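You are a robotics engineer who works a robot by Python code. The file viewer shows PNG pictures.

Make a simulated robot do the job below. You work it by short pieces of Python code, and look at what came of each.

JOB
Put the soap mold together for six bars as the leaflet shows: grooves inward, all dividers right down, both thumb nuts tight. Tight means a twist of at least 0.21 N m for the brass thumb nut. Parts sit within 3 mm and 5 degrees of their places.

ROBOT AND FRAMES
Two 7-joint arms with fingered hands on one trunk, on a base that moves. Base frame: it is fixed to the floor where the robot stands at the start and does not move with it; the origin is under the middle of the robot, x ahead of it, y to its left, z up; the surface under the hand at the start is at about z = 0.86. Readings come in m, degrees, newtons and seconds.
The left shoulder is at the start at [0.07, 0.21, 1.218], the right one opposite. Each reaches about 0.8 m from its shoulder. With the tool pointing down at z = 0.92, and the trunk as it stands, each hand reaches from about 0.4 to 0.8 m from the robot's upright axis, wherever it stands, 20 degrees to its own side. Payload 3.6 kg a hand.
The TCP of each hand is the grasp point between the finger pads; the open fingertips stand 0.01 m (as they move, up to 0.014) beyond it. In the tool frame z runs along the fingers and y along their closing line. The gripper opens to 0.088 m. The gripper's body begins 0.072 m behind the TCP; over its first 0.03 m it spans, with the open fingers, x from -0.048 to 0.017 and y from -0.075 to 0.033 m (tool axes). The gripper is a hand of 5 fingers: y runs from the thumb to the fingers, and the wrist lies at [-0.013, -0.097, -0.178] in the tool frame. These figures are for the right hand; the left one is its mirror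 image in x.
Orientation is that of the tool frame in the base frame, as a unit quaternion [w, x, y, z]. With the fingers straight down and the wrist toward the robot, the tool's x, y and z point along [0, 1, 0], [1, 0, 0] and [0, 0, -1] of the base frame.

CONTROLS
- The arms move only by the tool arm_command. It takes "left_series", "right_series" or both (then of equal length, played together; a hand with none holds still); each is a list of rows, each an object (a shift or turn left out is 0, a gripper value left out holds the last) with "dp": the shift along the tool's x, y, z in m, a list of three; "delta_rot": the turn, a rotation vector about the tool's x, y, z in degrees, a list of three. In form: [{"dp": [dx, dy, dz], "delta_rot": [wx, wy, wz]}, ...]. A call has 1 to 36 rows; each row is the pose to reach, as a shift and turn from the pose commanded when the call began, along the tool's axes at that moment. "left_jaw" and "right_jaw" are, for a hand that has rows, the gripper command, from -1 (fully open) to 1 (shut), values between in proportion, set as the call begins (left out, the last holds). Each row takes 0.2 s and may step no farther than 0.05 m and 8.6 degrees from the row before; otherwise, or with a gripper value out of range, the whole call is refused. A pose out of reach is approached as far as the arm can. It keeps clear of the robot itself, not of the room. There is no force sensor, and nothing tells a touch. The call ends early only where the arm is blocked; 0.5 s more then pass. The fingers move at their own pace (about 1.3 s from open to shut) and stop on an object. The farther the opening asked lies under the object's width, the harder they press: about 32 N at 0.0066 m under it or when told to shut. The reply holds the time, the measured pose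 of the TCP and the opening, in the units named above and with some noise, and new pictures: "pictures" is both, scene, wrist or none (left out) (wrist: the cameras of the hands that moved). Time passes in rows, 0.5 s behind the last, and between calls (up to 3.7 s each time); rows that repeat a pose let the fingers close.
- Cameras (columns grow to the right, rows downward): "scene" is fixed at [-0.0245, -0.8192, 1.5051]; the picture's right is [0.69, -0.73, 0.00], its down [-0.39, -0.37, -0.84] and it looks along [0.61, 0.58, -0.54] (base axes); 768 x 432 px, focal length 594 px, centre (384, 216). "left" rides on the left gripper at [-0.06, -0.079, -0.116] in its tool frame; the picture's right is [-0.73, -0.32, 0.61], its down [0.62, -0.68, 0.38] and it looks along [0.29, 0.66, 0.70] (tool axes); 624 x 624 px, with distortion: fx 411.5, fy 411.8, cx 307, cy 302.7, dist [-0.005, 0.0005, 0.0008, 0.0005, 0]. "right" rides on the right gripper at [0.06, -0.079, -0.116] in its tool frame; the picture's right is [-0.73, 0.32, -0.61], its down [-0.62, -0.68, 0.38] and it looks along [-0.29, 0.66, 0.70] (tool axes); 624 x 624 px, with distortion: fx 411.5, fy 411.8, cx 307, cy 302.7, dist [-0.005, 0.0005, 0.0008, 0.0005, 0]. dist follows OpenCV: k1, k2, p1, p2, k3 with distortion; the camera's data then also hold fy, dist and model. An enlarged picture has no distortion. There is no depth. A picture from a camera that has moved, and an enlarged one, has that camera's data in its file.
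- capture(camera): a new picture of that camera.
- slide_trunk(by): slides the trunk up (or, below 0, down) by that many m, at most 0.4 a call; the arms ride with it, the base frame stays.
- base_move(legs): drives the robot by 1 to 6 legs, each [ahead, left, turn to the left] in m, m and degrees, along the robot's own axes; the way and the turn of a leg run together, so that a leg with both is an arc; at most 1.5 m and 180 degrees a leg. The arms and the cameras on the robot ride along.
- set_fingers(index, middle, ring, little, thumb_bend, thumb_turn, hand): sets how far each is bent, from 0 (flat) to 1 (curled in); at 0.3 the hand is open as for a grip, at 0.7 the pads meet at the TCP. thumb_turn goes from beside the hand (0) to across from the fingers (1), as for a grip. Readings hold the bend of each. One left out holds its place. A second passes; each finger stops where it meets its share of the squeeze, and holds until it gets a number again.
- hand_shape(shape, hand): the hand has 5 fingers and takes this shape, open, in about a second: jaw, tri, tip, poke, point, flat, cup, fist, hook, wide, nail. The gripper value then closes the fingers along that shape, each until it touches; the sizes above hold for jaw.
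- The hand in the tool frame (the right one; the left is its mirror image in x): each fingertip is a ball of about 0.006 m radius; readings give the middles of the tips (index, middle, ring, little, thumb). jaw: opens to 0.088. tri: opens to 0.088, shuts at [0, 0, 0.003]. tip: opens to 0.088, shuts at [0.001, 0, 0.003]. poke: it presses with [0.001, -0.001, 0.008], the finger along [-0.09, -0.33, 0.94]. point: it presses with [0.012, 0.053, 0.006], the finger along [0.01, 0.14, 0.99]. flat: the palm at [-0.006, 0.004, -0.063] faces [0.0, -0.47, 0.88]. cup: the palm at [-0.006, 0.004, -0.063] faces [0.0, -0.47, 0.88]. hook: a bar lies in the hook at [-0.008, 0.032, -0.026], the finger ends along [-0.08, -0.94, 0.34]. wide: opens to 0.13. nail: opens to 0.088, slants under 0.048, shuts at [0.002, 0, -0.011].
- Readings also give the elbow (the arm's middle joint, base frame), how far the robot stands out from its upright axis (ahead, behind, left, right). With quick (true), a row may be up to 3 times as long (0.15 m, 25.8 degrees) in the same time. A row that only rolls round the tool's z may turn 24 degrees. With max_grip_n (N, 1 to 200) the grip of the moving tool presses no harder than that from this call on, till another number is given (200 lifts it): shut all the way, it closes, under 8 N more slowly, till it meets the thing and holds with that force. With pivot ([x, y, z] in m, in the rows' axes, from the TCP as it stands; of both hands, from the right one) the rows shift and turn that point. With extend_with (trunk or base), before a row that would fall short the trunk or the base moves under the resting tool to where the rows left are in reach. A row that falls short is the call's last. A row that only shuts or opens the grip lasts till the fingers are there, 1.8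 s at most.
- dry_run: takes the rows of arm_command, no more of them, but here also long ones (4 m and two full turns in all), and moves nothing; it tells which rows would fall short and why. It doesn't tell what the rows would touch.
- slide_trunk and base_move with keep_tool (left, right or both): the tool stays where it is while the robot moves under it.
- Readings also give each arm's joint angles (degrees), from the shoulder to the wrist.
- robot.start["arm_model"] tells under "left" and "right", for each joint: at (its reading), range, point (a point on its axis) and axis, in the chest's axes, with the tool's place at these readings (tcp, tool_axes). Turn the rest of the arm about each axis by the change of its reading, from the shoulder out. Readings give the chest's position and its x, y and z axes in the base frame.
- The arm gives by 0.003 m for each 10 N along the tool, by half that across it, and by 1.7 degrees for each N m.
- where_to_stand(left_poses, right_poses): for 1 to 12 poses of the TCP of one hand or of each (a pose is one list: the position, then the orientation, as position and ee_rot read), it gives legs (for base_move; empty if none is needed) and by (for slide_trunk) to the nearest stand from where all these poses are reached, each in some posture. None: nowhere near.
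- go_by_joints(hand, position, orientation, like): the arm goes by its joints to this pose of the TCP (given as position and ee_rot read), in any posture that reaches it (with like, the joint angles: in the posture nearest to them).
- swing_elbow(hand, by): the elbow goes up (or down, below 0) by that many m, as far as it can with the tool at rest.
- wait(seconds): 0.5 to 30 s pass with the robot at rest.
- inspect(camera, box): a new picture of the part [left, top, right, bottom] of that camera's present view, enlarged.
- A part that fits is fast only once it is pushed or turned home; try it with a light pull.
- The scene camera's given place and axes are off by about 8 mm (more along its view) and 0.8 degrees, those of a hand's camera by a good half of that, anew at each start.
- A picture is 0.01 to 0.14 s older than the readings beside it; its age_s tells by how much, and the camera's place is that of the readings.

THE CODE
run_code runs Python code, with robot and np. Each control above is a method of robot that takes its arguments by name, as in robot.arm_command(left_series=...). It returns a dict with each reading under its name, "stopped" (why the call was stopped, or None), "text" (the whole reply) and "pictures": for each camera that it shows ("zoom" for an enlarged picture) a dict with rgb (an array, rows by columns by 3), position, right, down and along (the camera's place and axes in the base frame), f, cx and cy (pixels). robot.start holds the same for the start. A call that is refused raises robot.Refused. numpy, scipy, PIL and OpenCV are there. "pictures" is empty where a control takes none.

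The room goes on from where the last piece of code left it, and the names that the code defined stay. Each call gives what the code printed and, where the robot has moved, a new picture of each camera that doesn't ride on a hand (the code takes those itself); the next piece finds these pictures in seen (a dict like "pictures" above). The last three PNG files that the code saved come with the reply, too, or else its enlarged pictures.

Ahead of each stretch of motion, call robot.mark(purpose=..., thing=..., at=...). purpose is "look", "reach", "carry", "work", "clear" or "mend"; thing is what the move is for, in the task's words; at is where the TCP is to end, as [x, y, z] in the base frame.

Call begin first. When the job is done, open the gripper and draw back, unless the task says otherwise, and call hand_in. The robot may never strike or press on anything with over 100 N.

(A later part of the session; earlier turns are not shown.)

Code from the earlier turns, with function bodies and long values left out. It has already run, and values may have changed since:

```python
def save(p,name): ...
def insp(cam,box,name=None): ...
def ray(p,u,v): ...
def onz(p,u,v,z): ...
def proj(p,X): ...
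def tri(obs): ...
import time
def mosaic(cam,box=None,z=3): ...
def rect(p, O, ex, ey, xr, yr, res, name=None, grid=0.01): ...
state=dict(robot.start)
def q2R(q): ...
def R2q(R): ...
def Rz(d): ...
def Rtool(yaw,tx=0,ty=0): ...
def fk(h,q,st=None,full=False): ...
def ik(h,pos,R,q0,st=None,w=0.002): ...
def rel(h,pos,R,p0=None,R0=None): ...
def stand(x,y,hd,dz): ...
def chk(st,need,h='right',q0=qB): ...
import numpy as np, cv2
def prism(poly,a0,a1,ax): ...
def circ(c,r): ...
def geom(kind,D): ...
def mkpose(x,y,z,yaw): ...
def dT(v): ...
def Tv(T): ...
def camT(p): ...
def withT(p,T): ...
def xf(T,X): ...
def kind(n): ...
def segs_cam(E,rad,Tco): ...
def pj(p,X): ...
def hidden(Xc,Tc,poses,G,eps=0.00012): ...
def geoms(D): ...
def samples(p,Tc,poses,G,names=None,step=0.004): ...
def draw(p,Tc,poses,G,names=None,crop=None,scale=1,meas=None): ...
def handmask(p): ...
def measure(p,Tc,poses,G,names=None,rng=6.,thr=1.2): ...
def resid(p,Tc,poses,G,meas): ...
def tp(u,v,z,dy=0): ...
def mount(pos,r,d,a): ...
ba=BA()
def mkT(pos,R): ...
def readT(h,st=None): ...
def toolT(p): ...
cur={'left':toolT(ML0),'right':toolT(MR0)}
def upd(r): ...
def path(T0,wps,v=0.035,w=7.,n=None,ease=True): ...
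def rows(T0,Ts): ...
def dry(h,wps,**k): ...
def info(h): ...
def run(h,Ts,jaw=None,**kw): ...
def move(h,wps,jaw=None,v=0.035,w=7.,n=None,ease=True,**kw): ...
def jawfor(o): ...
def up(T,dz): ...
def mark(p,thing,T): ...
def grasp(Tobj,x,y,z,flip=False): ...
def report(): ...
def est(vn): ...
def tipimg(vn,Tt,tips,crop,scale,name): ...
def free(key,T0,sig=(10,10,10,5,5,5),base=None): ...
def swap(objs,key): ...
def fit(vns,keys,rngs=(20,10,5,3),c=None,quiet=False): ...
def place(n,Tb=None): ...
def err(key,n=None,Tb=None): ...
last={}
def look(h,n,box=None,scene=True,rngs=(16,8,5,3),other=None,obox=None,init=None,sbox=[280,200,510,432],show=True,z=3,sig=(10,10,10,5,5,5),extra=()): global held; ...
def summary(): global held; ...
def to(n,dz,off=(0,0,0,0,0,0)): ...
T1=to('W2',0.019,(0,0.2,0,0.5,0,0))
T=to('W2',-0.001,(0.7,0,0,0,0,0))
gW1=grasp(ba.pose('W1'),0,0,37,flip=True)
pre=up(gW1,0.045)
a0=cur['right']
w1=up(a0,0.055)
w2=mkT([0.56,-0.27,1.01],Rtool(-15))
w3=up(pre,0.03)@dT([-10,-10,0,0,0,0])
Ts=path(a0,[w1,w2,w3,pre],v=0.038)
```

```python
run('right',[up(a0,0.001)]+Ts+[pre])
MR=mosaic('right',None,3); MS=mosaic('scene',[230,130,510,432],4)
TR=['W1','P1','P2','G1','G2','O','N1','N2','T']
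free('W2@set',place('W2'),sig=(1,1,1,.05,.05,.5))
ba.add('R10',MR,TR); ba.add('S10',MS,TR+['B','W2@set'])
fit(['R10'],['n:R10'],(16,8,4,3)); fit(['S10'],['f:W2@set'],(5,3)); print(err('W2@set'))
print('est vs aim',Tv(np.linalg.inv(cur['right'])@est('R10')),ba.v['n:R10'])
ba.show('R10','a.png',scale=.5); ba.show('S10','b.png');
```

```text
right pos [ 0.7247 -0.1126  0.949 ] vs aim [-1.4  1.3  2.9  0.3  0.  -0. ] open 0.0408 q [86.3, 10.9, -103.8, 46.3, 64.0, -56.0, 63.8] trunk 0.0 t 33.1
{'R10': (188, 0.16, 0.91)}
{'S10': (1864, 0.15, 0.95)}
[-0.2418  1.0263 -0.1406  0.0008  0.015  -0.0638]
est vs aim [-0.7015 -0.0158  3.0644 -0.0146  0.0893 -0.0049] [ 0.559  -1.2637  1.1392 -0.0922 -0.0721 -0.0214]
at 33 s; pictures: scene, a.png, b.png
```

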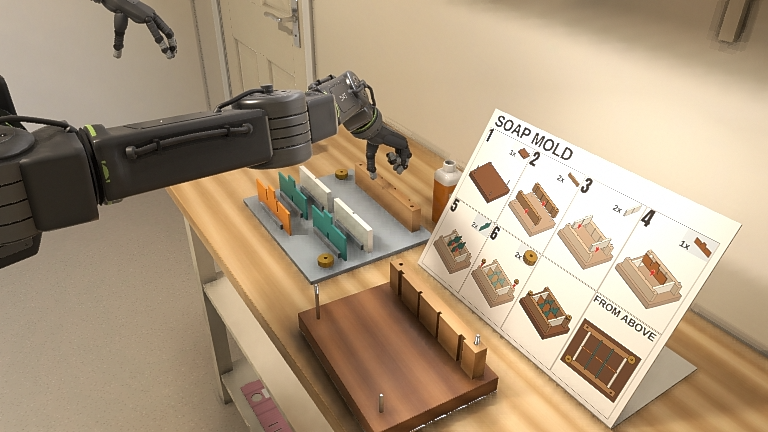

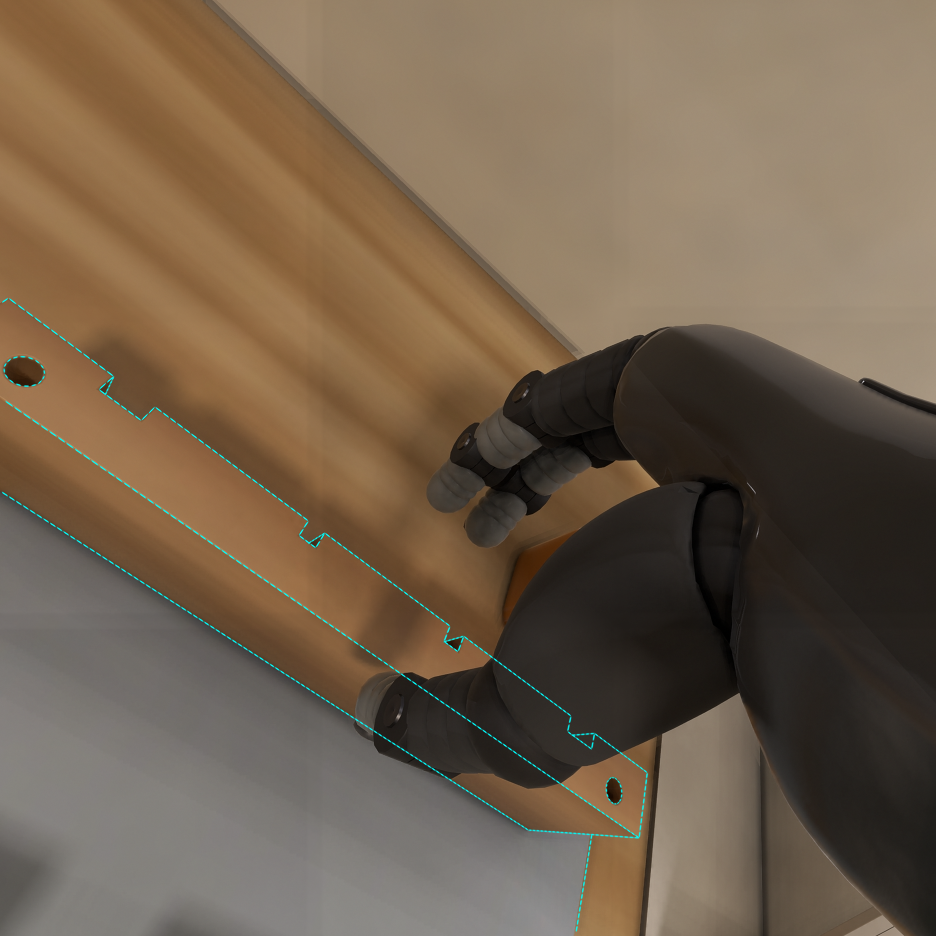

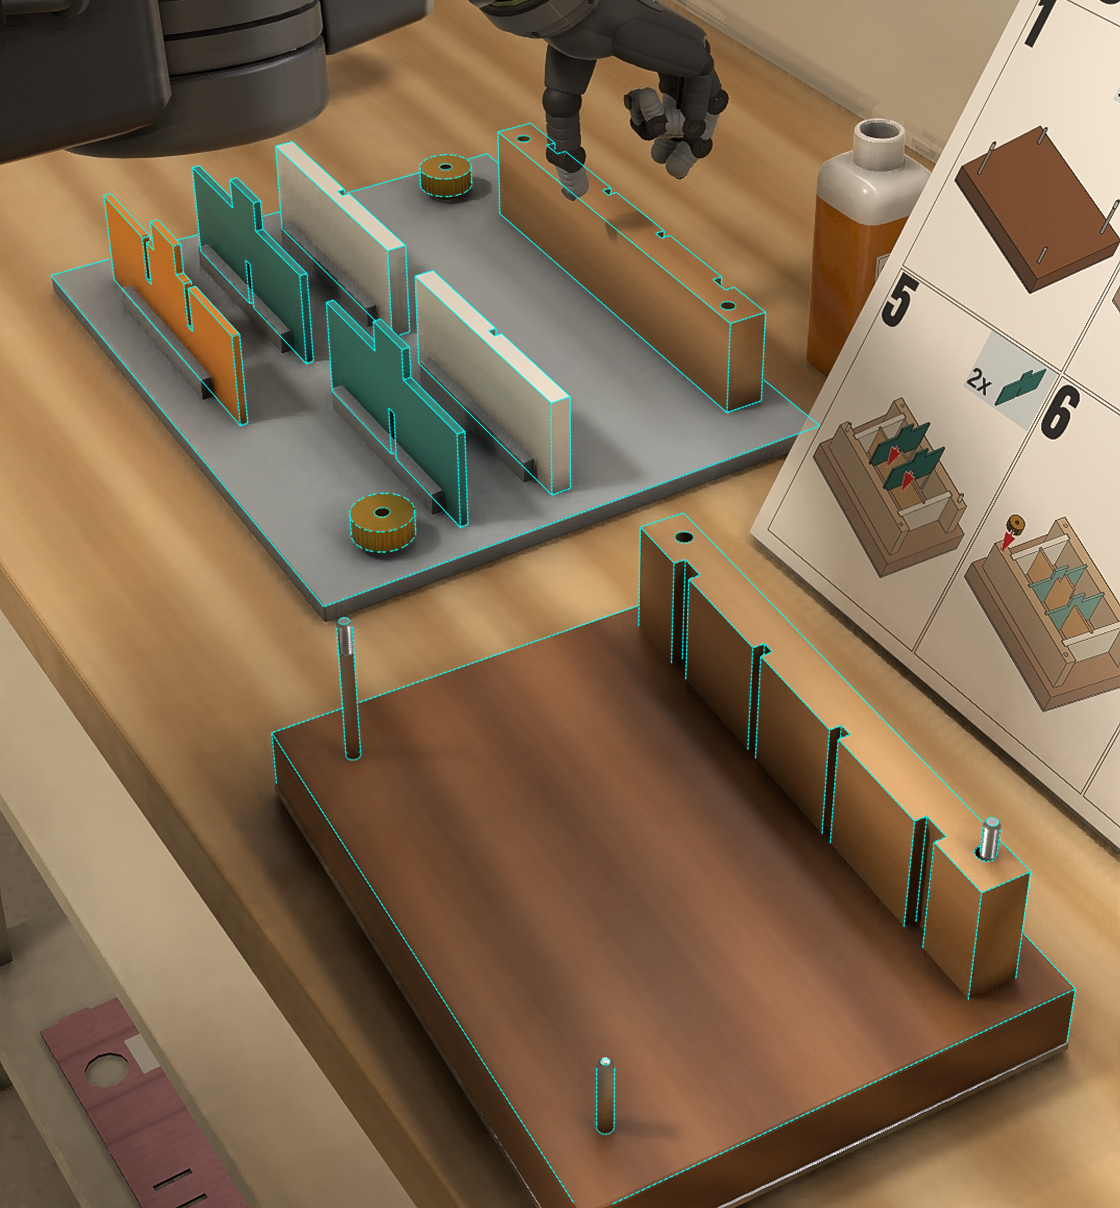

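```python
cur['right']=est('R10')
mark('reach','second side wall',gW1)
move('right',[gW1],v=0.018)
run('right',[gW1],jaw=1)
print(state['right_fingertips'])
held=np.linalg.inv(gW1)@ba.pose('W1')
goal=place('W1')@np.linalg.inv(held)
mark('carry','second side wall',goal)
def trunk(by):
    z0=state['chest position'][2]; r=robot.slide_trunk(by=by); upd(r)
    for h in cur: cur[h]=up(cur[h],by)
    print('trunk moved',state['chest position'][2]-z0); info('right')
trunk(0.06)
FIX=['P1','P2','G1','G2','O','N1','N2','T']
look('right','W1',box=[0,80,540,624],sbox=[230,130,510,300],rngs=(30,16,8,4,3))
```

```text
right pos [ 0.7238 -0.11    0.9056] vs aim [ 0.9 -0.3  1.3  0.3  0.  -0. ] open 0.0408 q [81.5, 8.5, -103.9, 41.3, 61.7, -52.1, 64.0] trunk 0.0 t 34.3
right pos [ 0.7237 -0.1097  0.9057] vs aim [ 1.2 -0.4  1.2  0.3 -0.  -0. ] open 0.0128 q [81.5, 8.6, -103.9, 41.5, 61.6, -52.2, 64.2] trunk 0.0 t 37.0
[[0.0064, 0.0147, 0.0025], [-0.0065, 0.013, 0.0032], [-0.0206, -0.0055, -0.0543], [-0.0316, -0.0051, -0.0584], [0.0016, -0.0127, 0.0024]]
trunk moved 0.06410000000000005
right pos [ 0.7233 -0.1105  0.9661] vs aim [ 0.3 -0.6  0.8  0.3  0.  -0. ] open 0.0108 q [81.2, 8.4, -104.5, 41.2, 61.7, -51.7, 64.5] trunk 0.064 t 38.5
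{'R10': (49, 0.19, 0.82), 'S10': (1222, 0.2, 0.92)}
held change [-2.76 -2.59  6.69 -3.83  7.54  2.79]  est vs aim [ 0.9  -1.56  0.17  0.22  0.11  0.09] n [-0.62  0.24 -0.66  0.03 -0.    0.08]
ERR [-265.77 -370.48   44.28   -4.07    7.25    4.73] sd [0.29 0.44 0.4  0.21 0.18 0.13]
bottom ends [array([-274.26, -371.06,   37.86]), array([-257.27, -369.9 ,   50.69])]
at 38 s; pictures: scene, a.png, b.png
```

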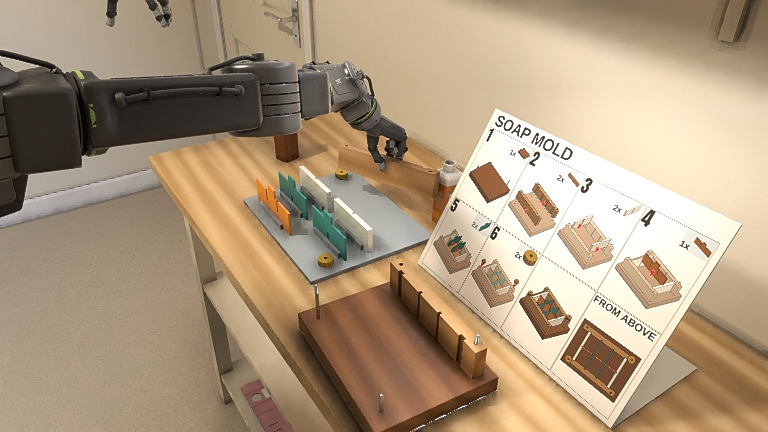

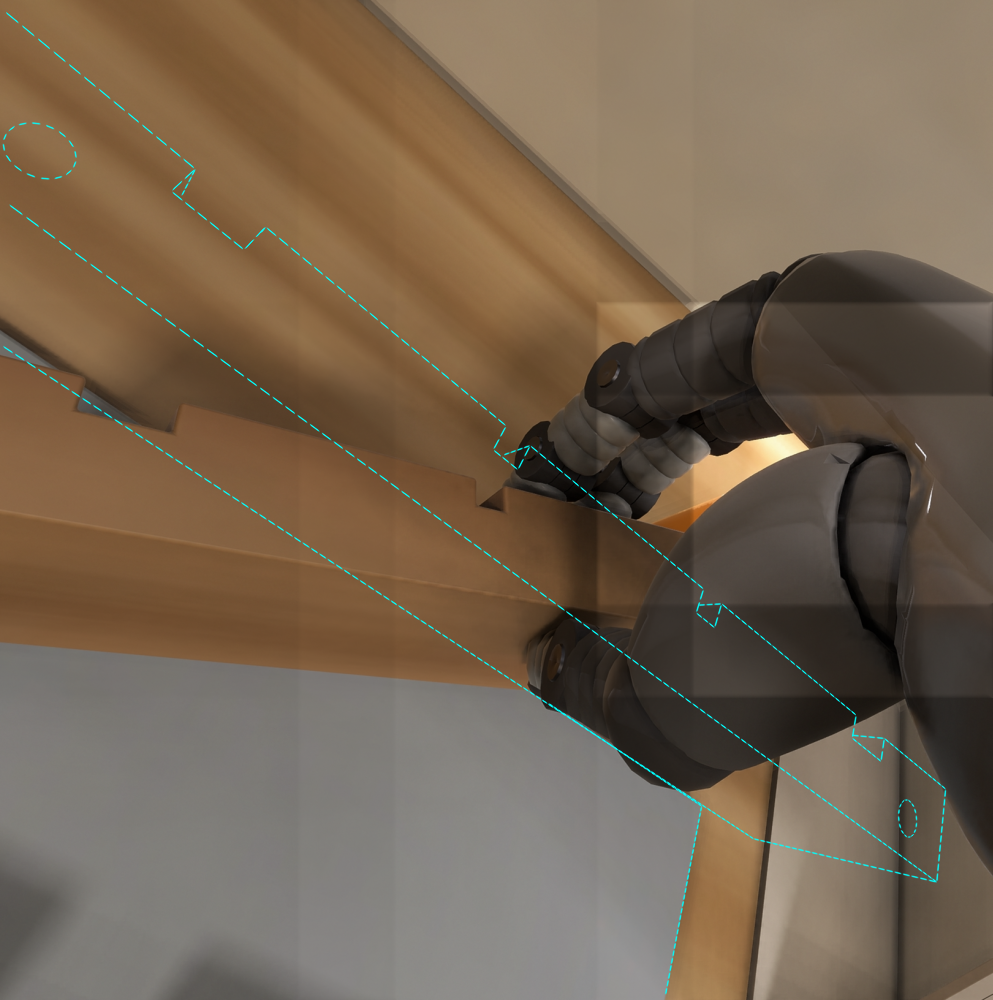

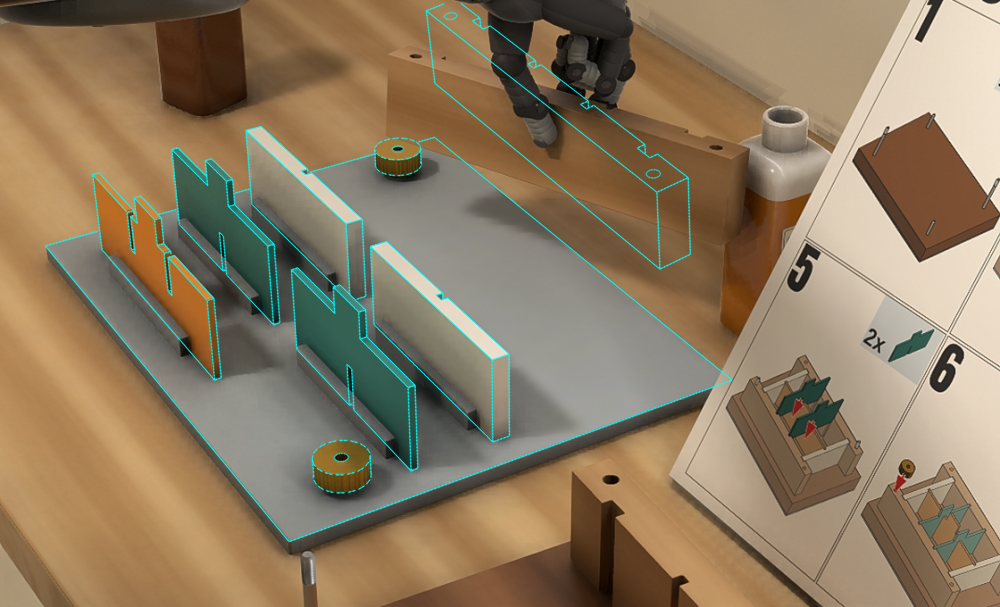

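```python
s_=1120/1000; r_=1632/1000
print(ba.views['R10']['p']['rgb'].shape,ba.views['S10']['p']['rgb'].shape)
r_=ba.views['R10']['p']['rgb'].shape[0]/1000
ba.views['S10']['pts']=[('W1','(hx,-hy,H)',(416*s_,56*s_)),('W1','(hx,hy,H)',(716*s_,147*s_)),('W1','(Tw,-Lw,H)',(388*s_,53*s_)),('W1','(Tw,Lw,H)',(732*s_,156*s_))]
ba.views['R10']['pts']=[('W1','(-Tw,-gw+ww,H)',(182*r_,404*r_)),('W1','(-Tw,-gw-ww,H)',(84*r_,376*r_)),('W1','(-Tw,-gn-wn,H)',(475*r_,479*r_)),('W1','(-Tw+gd,-gn+wn,H)',(503*r_,511*r_))]
for v in ('R10','S10'): ba.views[v]['meas']=[]
ba.prior['f:W1@10']=(np.zeros(6),np.array([30,30,30,30,30,30.]))
print(ba.solve(['R10','S10'],['f:W1@10'],10,c=50))
for v in ('R10','S10'): ba.views[v]['pts']=[]
fit(['R10','S10'],['f:W1@10','n:R10'],(10,6,3))
held=np.linalg.inv(est('R10'))@ba.pose('W1@10')
print(Tv(np.linalg.inv(up(ba.pose('W1'),0.06))@ba.pose('W1@10')))
print(state['right_fingertips'],state['right_bend'])
for t in [state['right_fingertips'][i] for i in (0,1,4)]: print(xf(np.linalg.inv(held),np.array(t))*1e3)
ba.show('R10','a.png',scale=.6); ML=mosaic('left',[280,0,624,300],4); save(ML,'b.png'); c=insp('scene',[400,140,490,230],'c.png')
```

```text
(1632, 1620, 3) (680, 1120, 3)
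{'R10': (8, 2.24, 0.25), 'S10': (8, 0.8, 0.62)}
{'R10': (104, 0.12, 0.89), 'S10': (1336, 0.19, 0.92)}
[ 4.7532  7.2001  0.7819  1.9257 -6.328  24.621 ]
[[0.0086, 0.0089, 0.0025], [-0.0068, 0.0147, 0.0038], [-0.0204, -0.0042, -0.0547], [-0.0303, -0.0035, -0.0596], [-0.0103, -0.0112, 0.0005]] [0.68, 0.61, 1.0, 1.0, 0.62, 1.0]
[-13.6283  -9.5491  34.5974]
[-12.5884   6.8479  33.0017]
[12.6041 -0.8319 33.5542]
at 38 s; pictures: a.png, b.png, c.png
```

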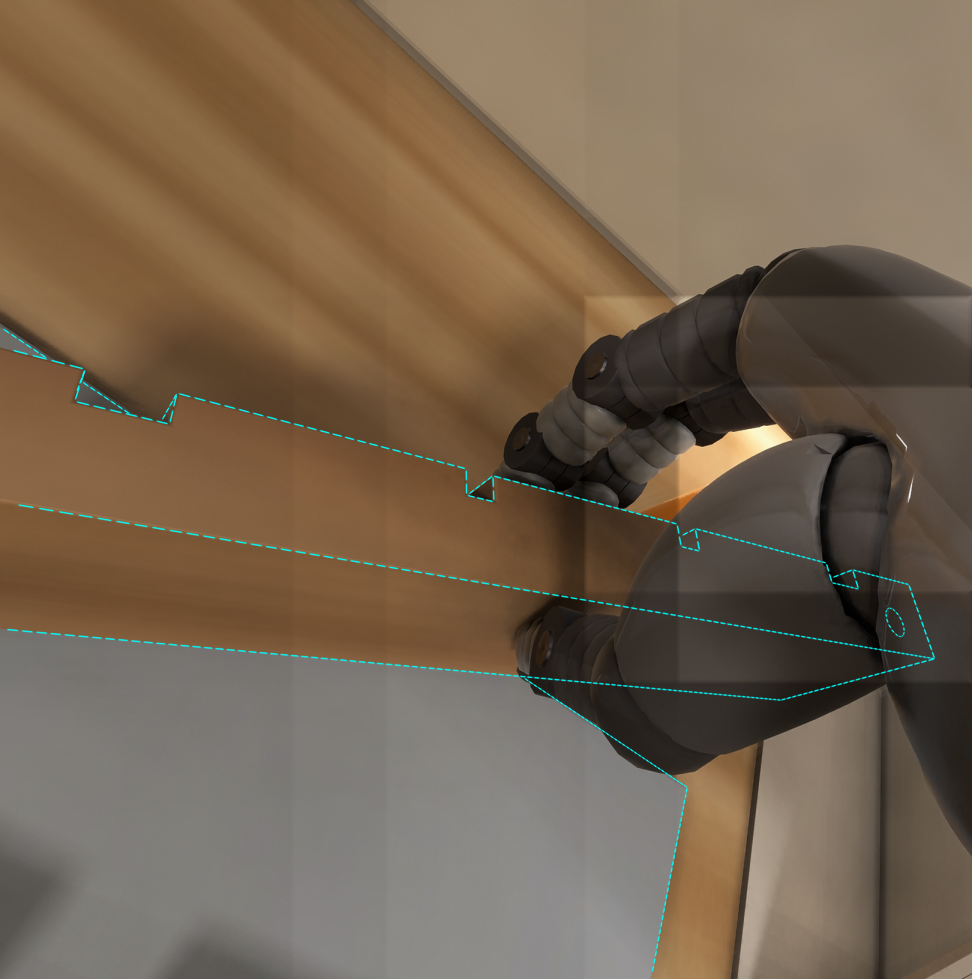

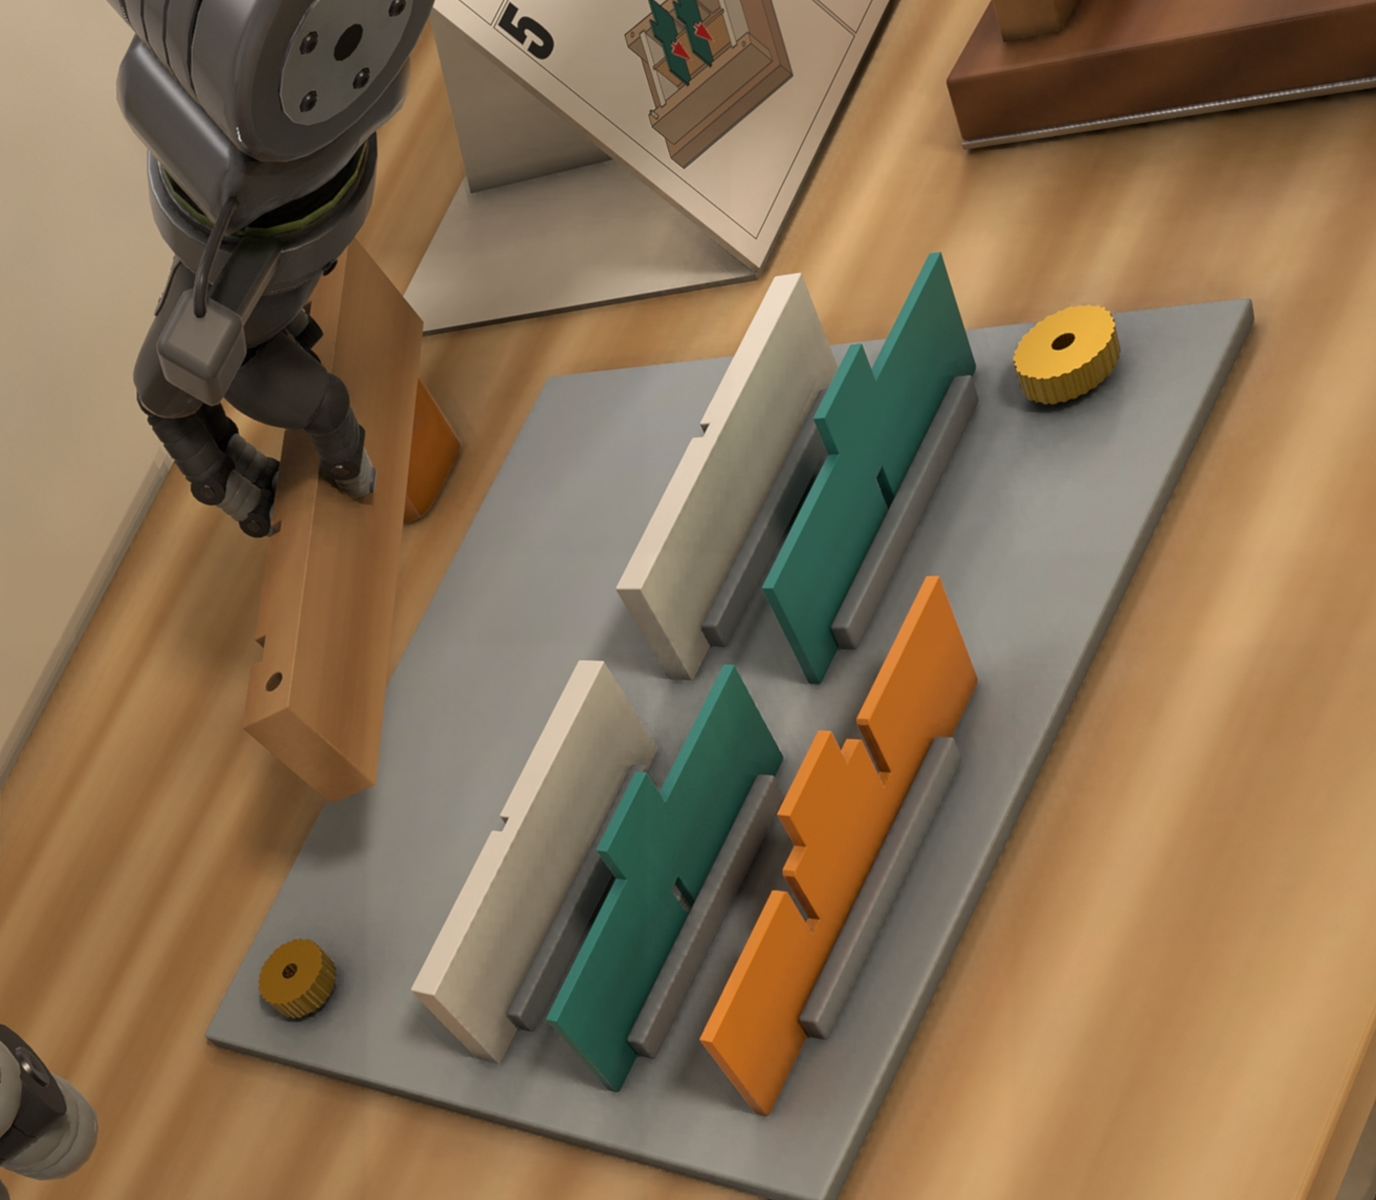

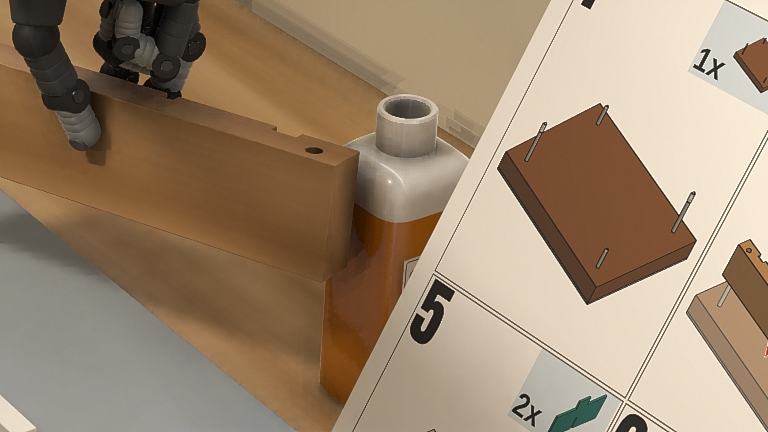

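```python
p=ba.pic('R0'); zt=0.864
bc=[onz(p,*uv,zt) for uv in [(427,365),(497,434),(556,412)]]
print(bc)
print('neck',tri([(ba.pic('R0'),620,140),(ba.pic('S0'),680,91),(ba.pic('L2'),80,121)]))
Tw=ba.pose('W1@10')
for c in [(-10,112,0),(-10,112,50),(10,112,0),(-10,85,0),(-10,85,50)]: print(c,xf(Tw,np.array(c)*1e-3))
for b_ in bc: print('bottle in wall frame',xf(np.linalg.inv(Tw),b_+[0,0,0.08])*1e3)
print(state['time_s'],ba.views['R10']['p'].get('age_s'))
```

```text
[array([ 0.7541, -0.2086,  0.864 ]), array([ 0.7512, -0.2459,  0.864 ]), array([ 0.7873, -0.2539,  0.864 ])]
neck (array([ 0.7751, -0.2272,  0.9908]), [0.0005, 0.0004, 0.0003])
(-10, 112, 0) [ 0.7463 -0.2254  0.9305]
(-10, 112, 50) [ 0.7519 -0.2239  0.9802]
(10, 112, 0) [ 0.7267 -0.2287  0.9328]
(-10, 85, 0) [ 0.7417 -0.1988  0.9303]
(-10, 85, 50) [ 0.7472 -0.1973  0.9799]
bottle in wall frame [-18.9545  96.9144  14.7325]
bottle in wall frame [ -9.7837 133.2303  13.3455]
bottle in wall frame [-43.7874 147.2898  17.1156]
38.5 None
at 38 s; pictures: none, as the robot has not moved
```

```python
cur['right']=est('R10')
T=cur['right'].copy(); T[:3,3]+=np.array([-0.008,0.002,-0.048])
mark('mend','second side wall, swung in the fingers',T)
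run('right',path(cur['right'],[T],n=5),max_grip_n=12)
print(state['right_fingertips'],state['right_bend'])
a=robot.capture(camera='right')['pictures']['right']; save(a,'a.png'); insp('scene',[320,120,480,250],'b.png');
```

```text
right pos [ 0.7164 -0.1093  0.9184] vs aim [-0.7  2.6 -0.5  0.1  0.  -0.2] open 0.0156 q [75.9, 5.9, -104.6, 36.0, 58.9, -47.5, 65.5] trunk 0.064 t 40.1
[[0.008, 0.0131, 0.0034], [-0.0079, 0.0126, 0.0028], [-0.0204, -0.0042, -0.0547], [-0.0303, -0.0035, -0.0596], [0.0012, -0.0148, 0.0019]] [0.63, 0.65, 1.0, 1.0, 0.62, 1.0]
at 40 s; pictures: scene, a.png, b.png
```

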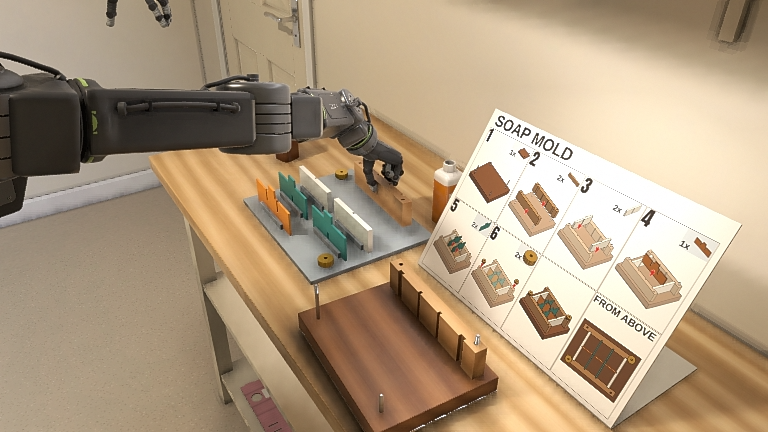

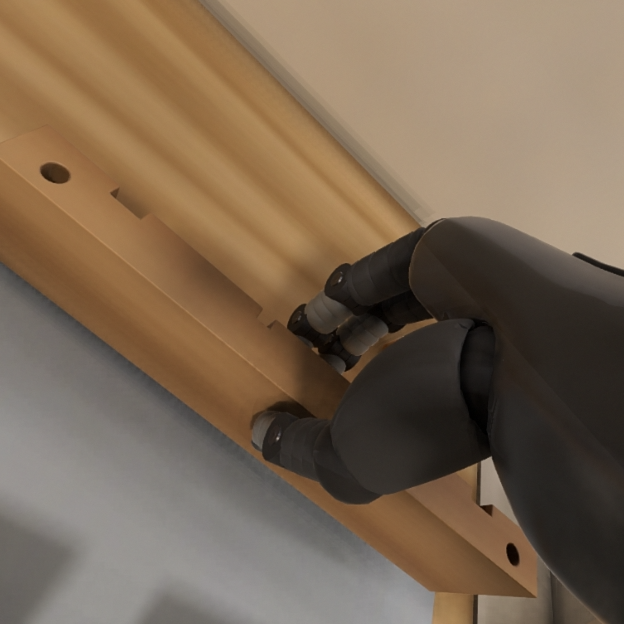

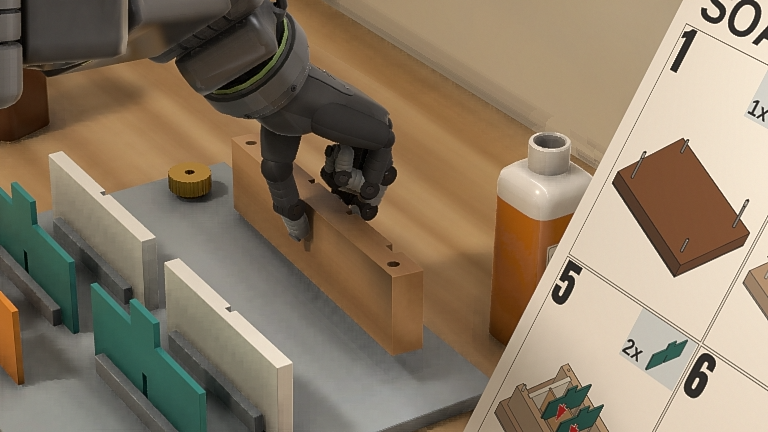

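```python
held=np.linalg.inv(gW1)@ba.pose('W1')
look('right','W1',box=[0,80,560,624],sbox=[230,130,510,300],rngs=(40,25,14,8,4,3))
```

```text
{'R11': (174, 0.17, 0.91), 'S11': (1273, 0.2, 0.92)}
held change [ 1.91  2.97  0.45  4.84 -1.41 -5.31]  est vs aim [-0.51 -0.26 -1.02 -0.05  0.17 -0.11] n [ 0.59 -1.08  0.44 -0.14  0.1   0.06]
ERR [-252.55 -363.47   -9.75    4.68   -1.41   -3.33] sd [0.14 0.18 0.15 0.06 0.11 0.05]
bottom ends [array([-246.96, -363.96,   -1.7 ]), array([-258.14, -362.97,  -17.81])]
at 40 s; pictures: a.png, b.png
```

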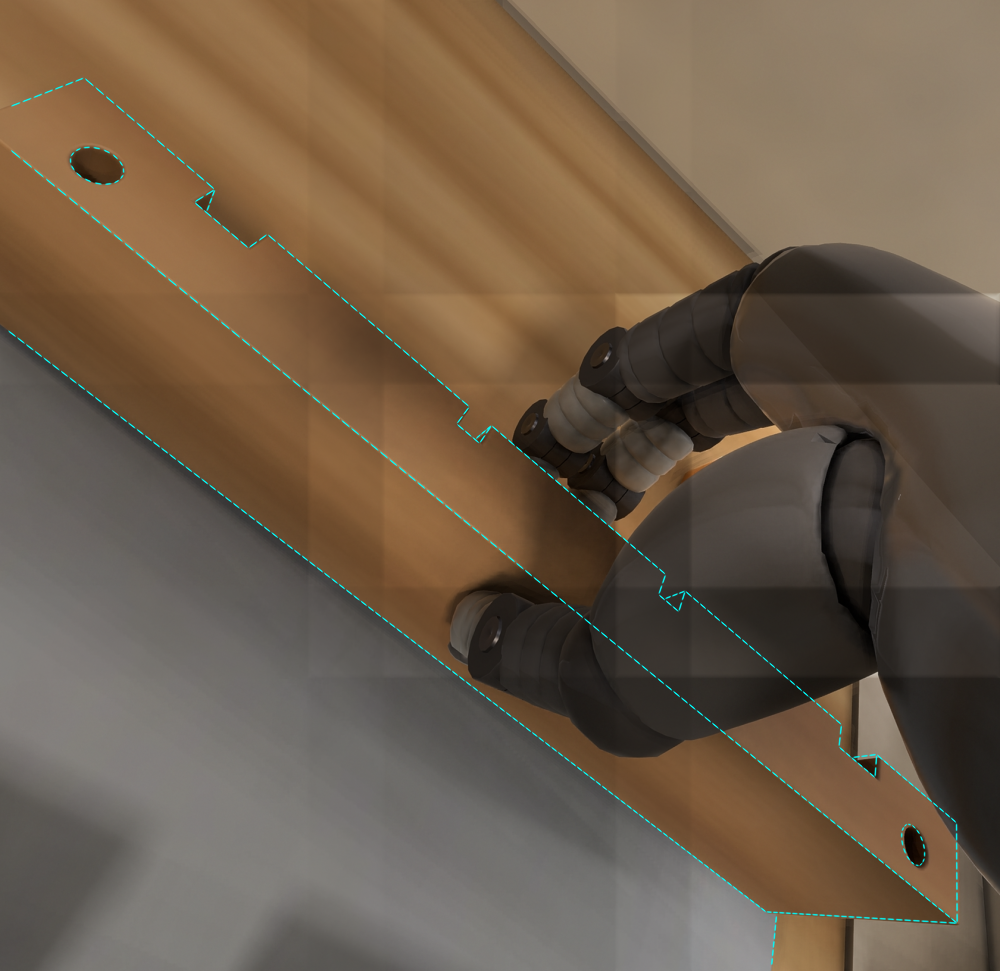

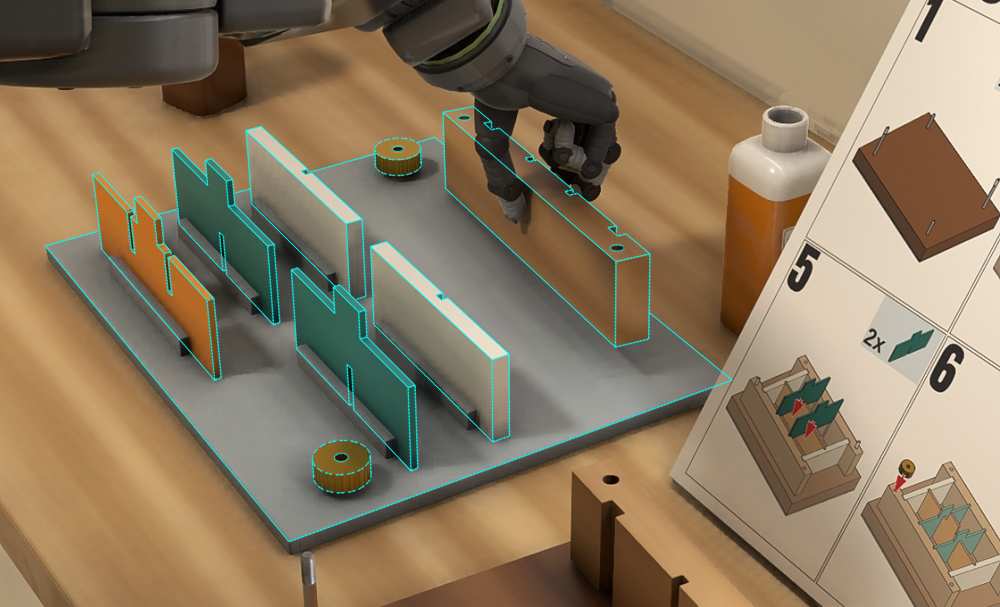

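```python
a0=cur['right']; goal=to('W1',0); hov=to('W1',0.0645+0.014)
w1=up(a0,0.065); w1[:3,3]+=[-0.004,0,0]
w2=hov.copy(); w2[:3,3]=a0[:3,3]+(hov[:3,3]-a0[:3,3])*0.22; w2[2,3]=1.02
w3=hov.copy(); w3[:3,3]+=(w2[:3,3]-hov[:3,3])*0.12; w3[2,3]=1.016
Ts=path(a0,[w1,w2,w3,hov],v=0.033,w=4)+[hov]; print(len(Ts),hov[:3,3])
r=robot.dry_run(right_series=rows(a0,Ts)); print(r['text'].split('\n')[0])
if 'every row' in r['text']:
    mark('carry','second side wall',goal)
    run('right',Ts); print(state['right_fingertips'])
    FIX=['B','W2@set']
    look('right','W1',box=[0,0,624,624],rngs=(40,25,14,8,4,3),sbox=[270,220,510,432])
```

```text
19 [ 0.3647 -0.3854  1.0073]
every row is in reach
right pos [ 0.3679 -0.3863  1.0058] vs aim [-0.4  3.3  1.6  0.2 -0.5  0. ] open 0.0151 q [88.2, 106.2, -110.7, 135.5, 42.0, -46.4, 61.3] trunk 0.058 t 45.2
[[0.008, 0.0131, 0.0034], [-0.0068, 0.0126, 0.0036], [-0.0212, -0.0031, -0.0555], [-0.0303, -0.0035, -0.0596], [-0.0001, -0.0136, 0.0019]]
{'R12': (373, 0.41, 0.73), 'S12': (634, 0.16, 0.93)}
held change [0.25 1.02 0.17 0.28 0.2  2.39]  est vs aim [-0.73  4.08 -0.14  0.44 -0.35  0.17] n [ 0.39  0.79 -0.35  0.29 -0.01  0.13]
ERR [-3.6   1.63 78.87  0.65 -0.22  2.25] sd [0.11 0.09 0.1  0.06 0.13 0.06]
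bottom ends [array([-7.45,  1.54, 79.98]), array([ 0.24,  1.71, 77.77])]
at 45 s; pictures: scene, a.png, b.png
```

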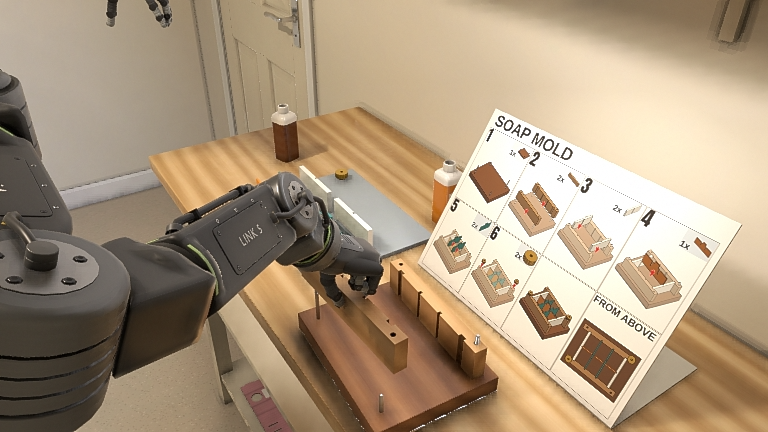

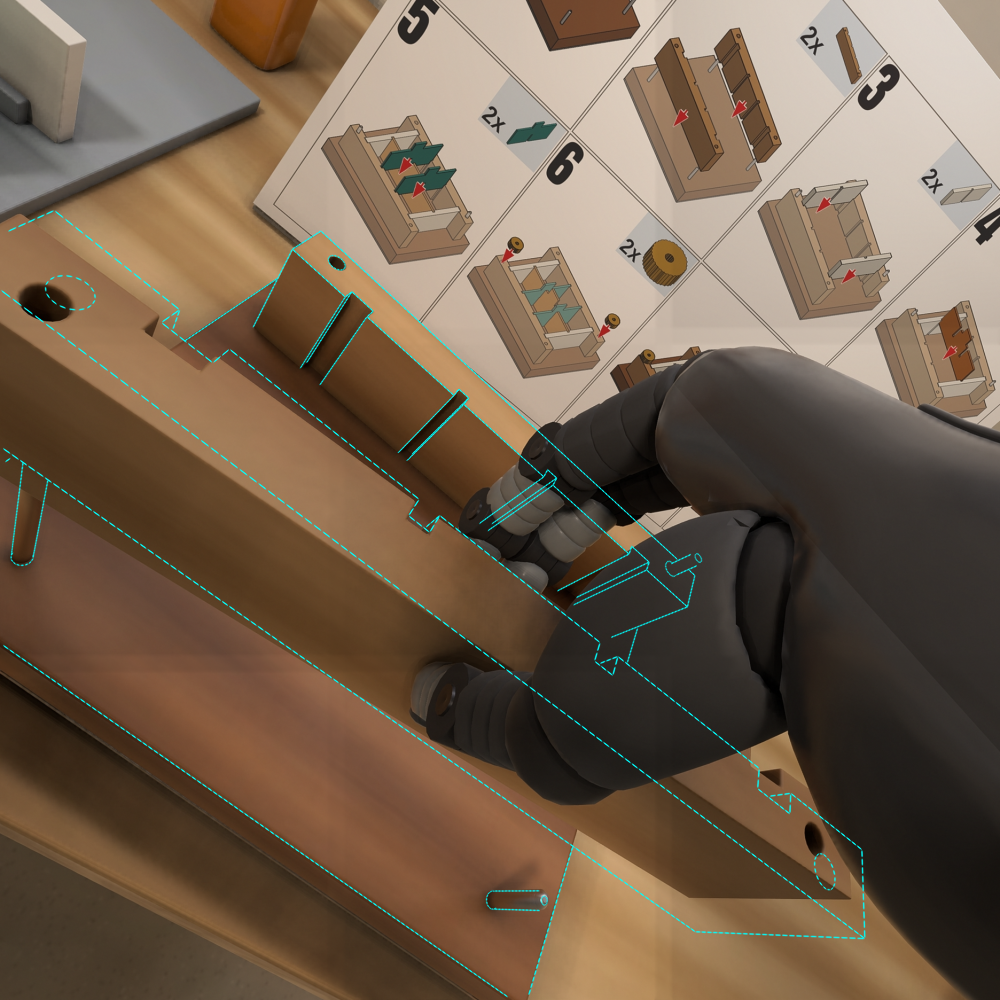

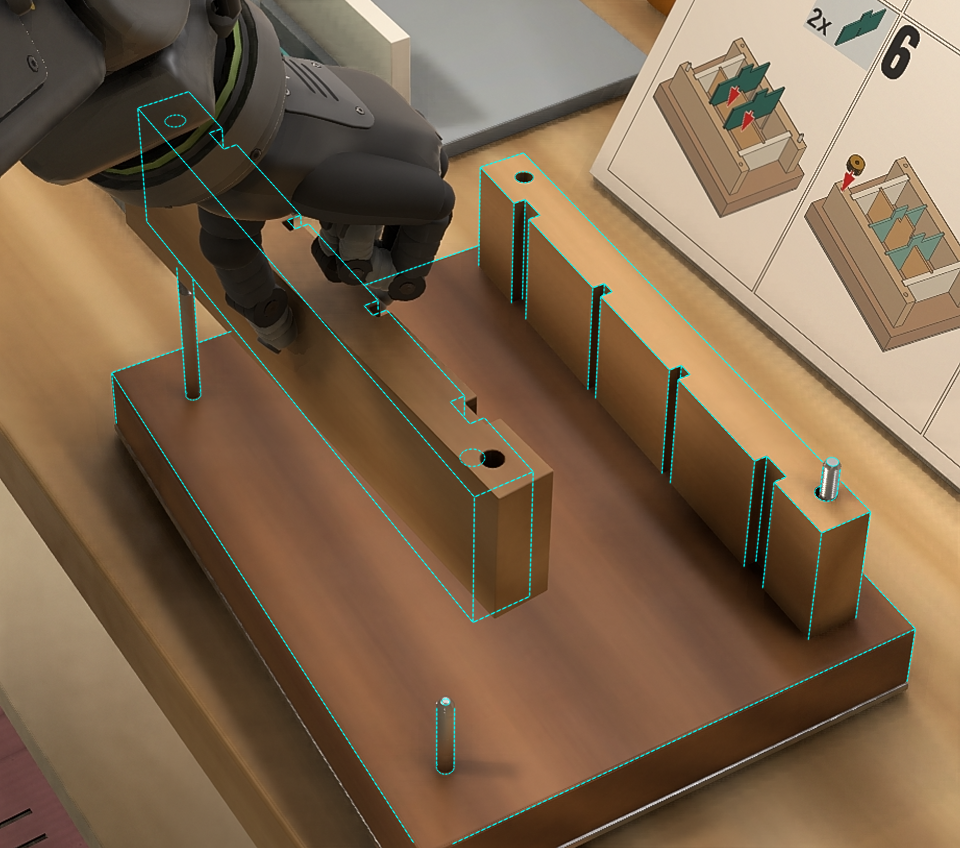

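```python
def search(vns,key,piv,grid,rngs=(14,7,3)):
    n=key.split('@')[0]; T0=ba.pose(key); base=ba.attach[key]; best=None
    uses=[ba.views[v]['use'] for v in vns]
    for v in vns: ba.views[v]['use']=[n]
    P=np.eye(4); P[:3,3]=xf(np.linalg.inv(T0),piv); sig=ba.prior['f:'+key][1]
    for g in grid:
        free(key,T0@P@dT(g)@np.linalg.inv(P),sig)
        for rng in rngs:
            ba.remeasure(vns,rng); ba.solve(vns,['f:'+key],1,c=max(0.8,rng/4))
        D=ba.D(); G=geoms(D); sc=0
        for v in vns:
            V=ba.views[v]; r=resid(V['p'],ba.cam(v),ba.poses(v),G,V['meas']); w=np.concatenate([m[3] for m in V['meas']]) if V['meas'] else np.zeros(0)
            sc+=np.sum(w*np.exp(-(r/np.maximum(w,1e-3))**2/2))
        if best is None or sc>best[0]: best=(sc,ba.pose(key),g)
    free(key,best[1],sig)
    for v,u in zip(vns,uses): ba.views[v]['use']=u
    print('search best',round(best[0]),best[2])
GRID=[(0,0,0,a,0,c) for a in (-3,0,3) for c in (-6,-3,0,3,6)]
def refit(grid=GRID,show=True):
    search(last['vns'],last['key'],est(last['vn'])[:3,3],grid)
    fit(last['vns'],last['keys'],(6,4,3)); summary()
    if show:
        for v,f in zip(last['vns'],('a.png','b.png','c.png')): ba.show(v,f,scale=min(1,1000/max(ba.views[v]['p']['rgb'].shape)))
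t=time.time(); refit(); print(time.time()-t)
```

```text
search best 178 (0, 0, 0, 0, 0, 3)
{'R12': (519, 0.44, 0.8), 'S12': (732, 0.17, 0.96)}
held change [-0.72 -1.1  -0.46 -1.45 -0.1   3.97]  est vs aim [ 0.04 -0.76  0.72 -0.44 -0.14 -0.04] n [ 0.43  0.03  0.36 -0.15 -0.15  0.09]
ERR [-3.81  0.55 77.66 -0.68  0.07  6.22] sd [0.04 0.05 0.07 0.04 0.04 0.02]
bottom ends [array([-14.44,  -0.04,  76.5 ]), array([ 6.81,  1.13, 78.82])]
4.3615734577178955
at 45 s; pictures: a.png, b.png
```

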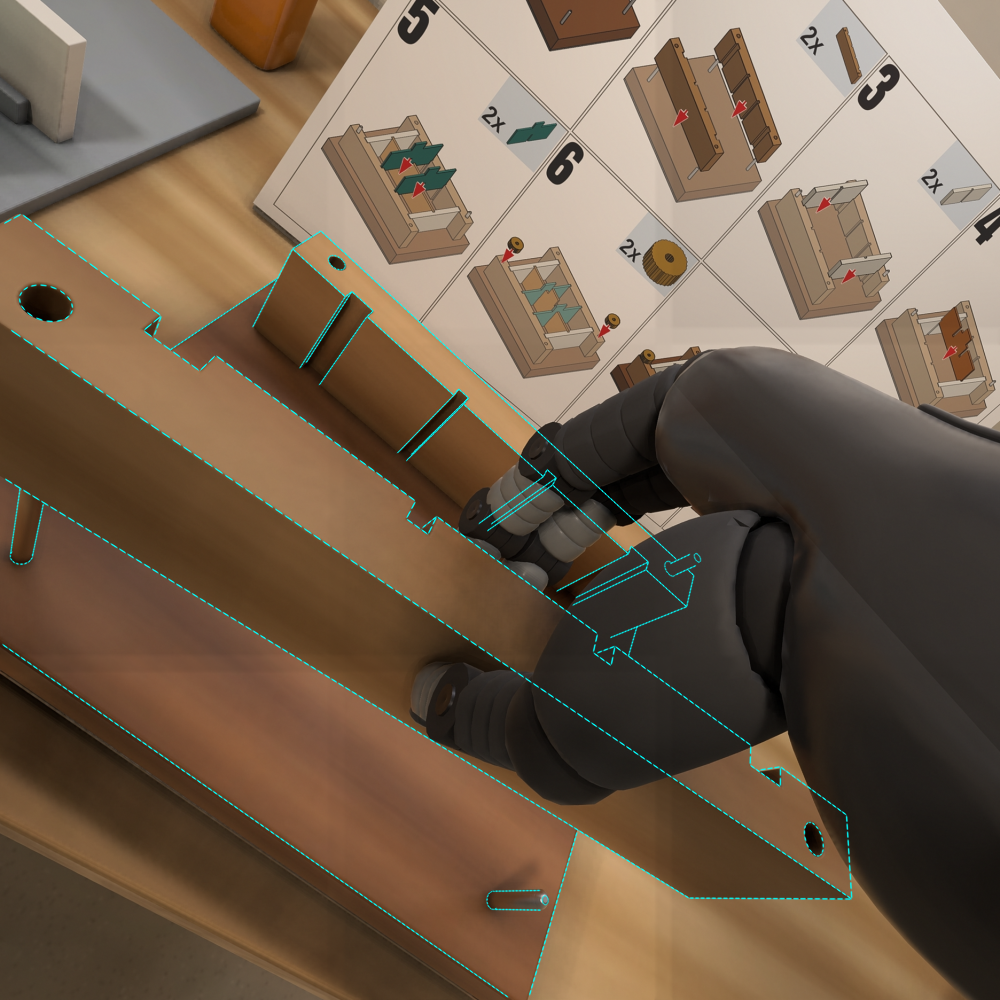

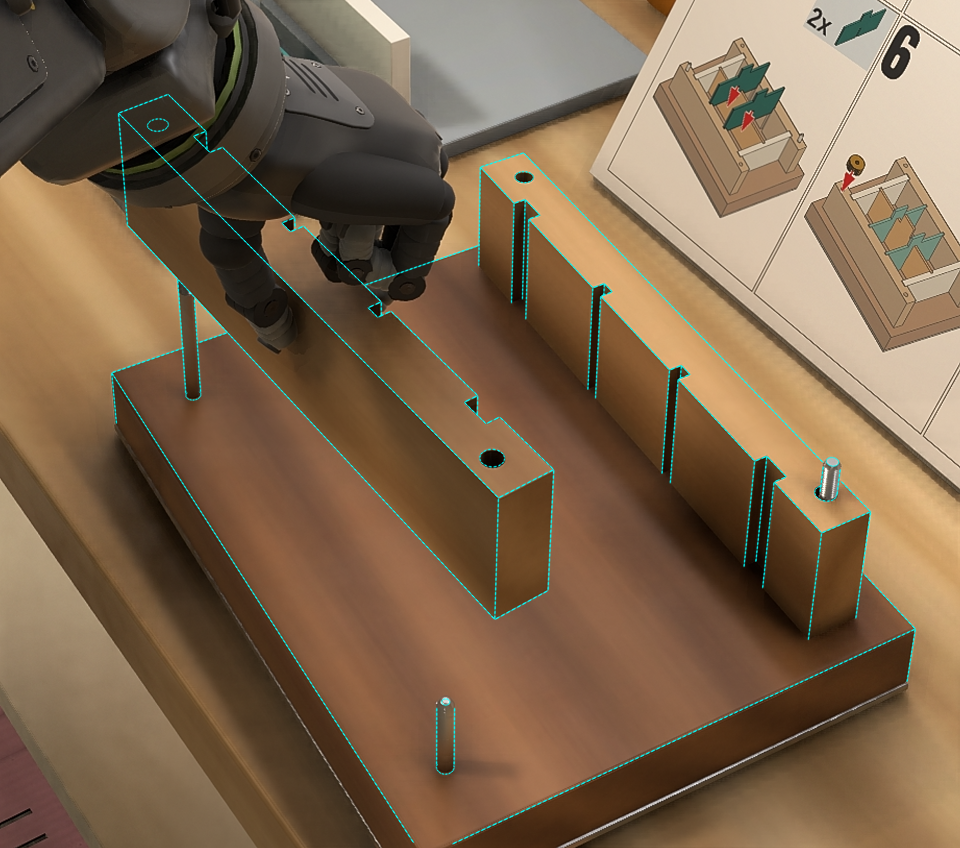

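```python
T=to('W1',0.068); run('right',path(cur['right'],[T],n=5)+[T])
look('right','W1',box=[0,80,560,624],rngs=(25,14,8,4,3),sbox=[270,220,510,432],show=False)
ba.show(last['vns'][0],'a.png',scale=.5);
```

```text
right pos [ 0.3645 -0.3853  0.9992] vs aim [-0.5  0.2 -2.1  0.3  0.1 -0.5] open 0.0151 q [88.5, 104.9, -113.2, 137.4, 35.3, -51.2, 71.5] trunk 0.058 t 46.5
{'R13': (593, 0.42, 0.79), 'S13': (732, 0.16, 0.96)}
held change [ 0.08 -0.35  0.04 -0.12 -0.19 -0.97]  est vs aim [-0.84 -0.67 -2.45  0.06  0.13 -0.44] n [ 0.23  0.75 -0.38 -0.23  0.02  0.05]
ERR [ 0.85  0.55 70.41 -0.24 -0.22 -0.52] sd [0.04 0.05 0.07 0.04 0.03 0.02]
bottom ends [array([ 1.75,  0.55, 70.  ]), array([-0.04,  0.56, 70.82])]
at 47 s; pictures: scene, a.png
```

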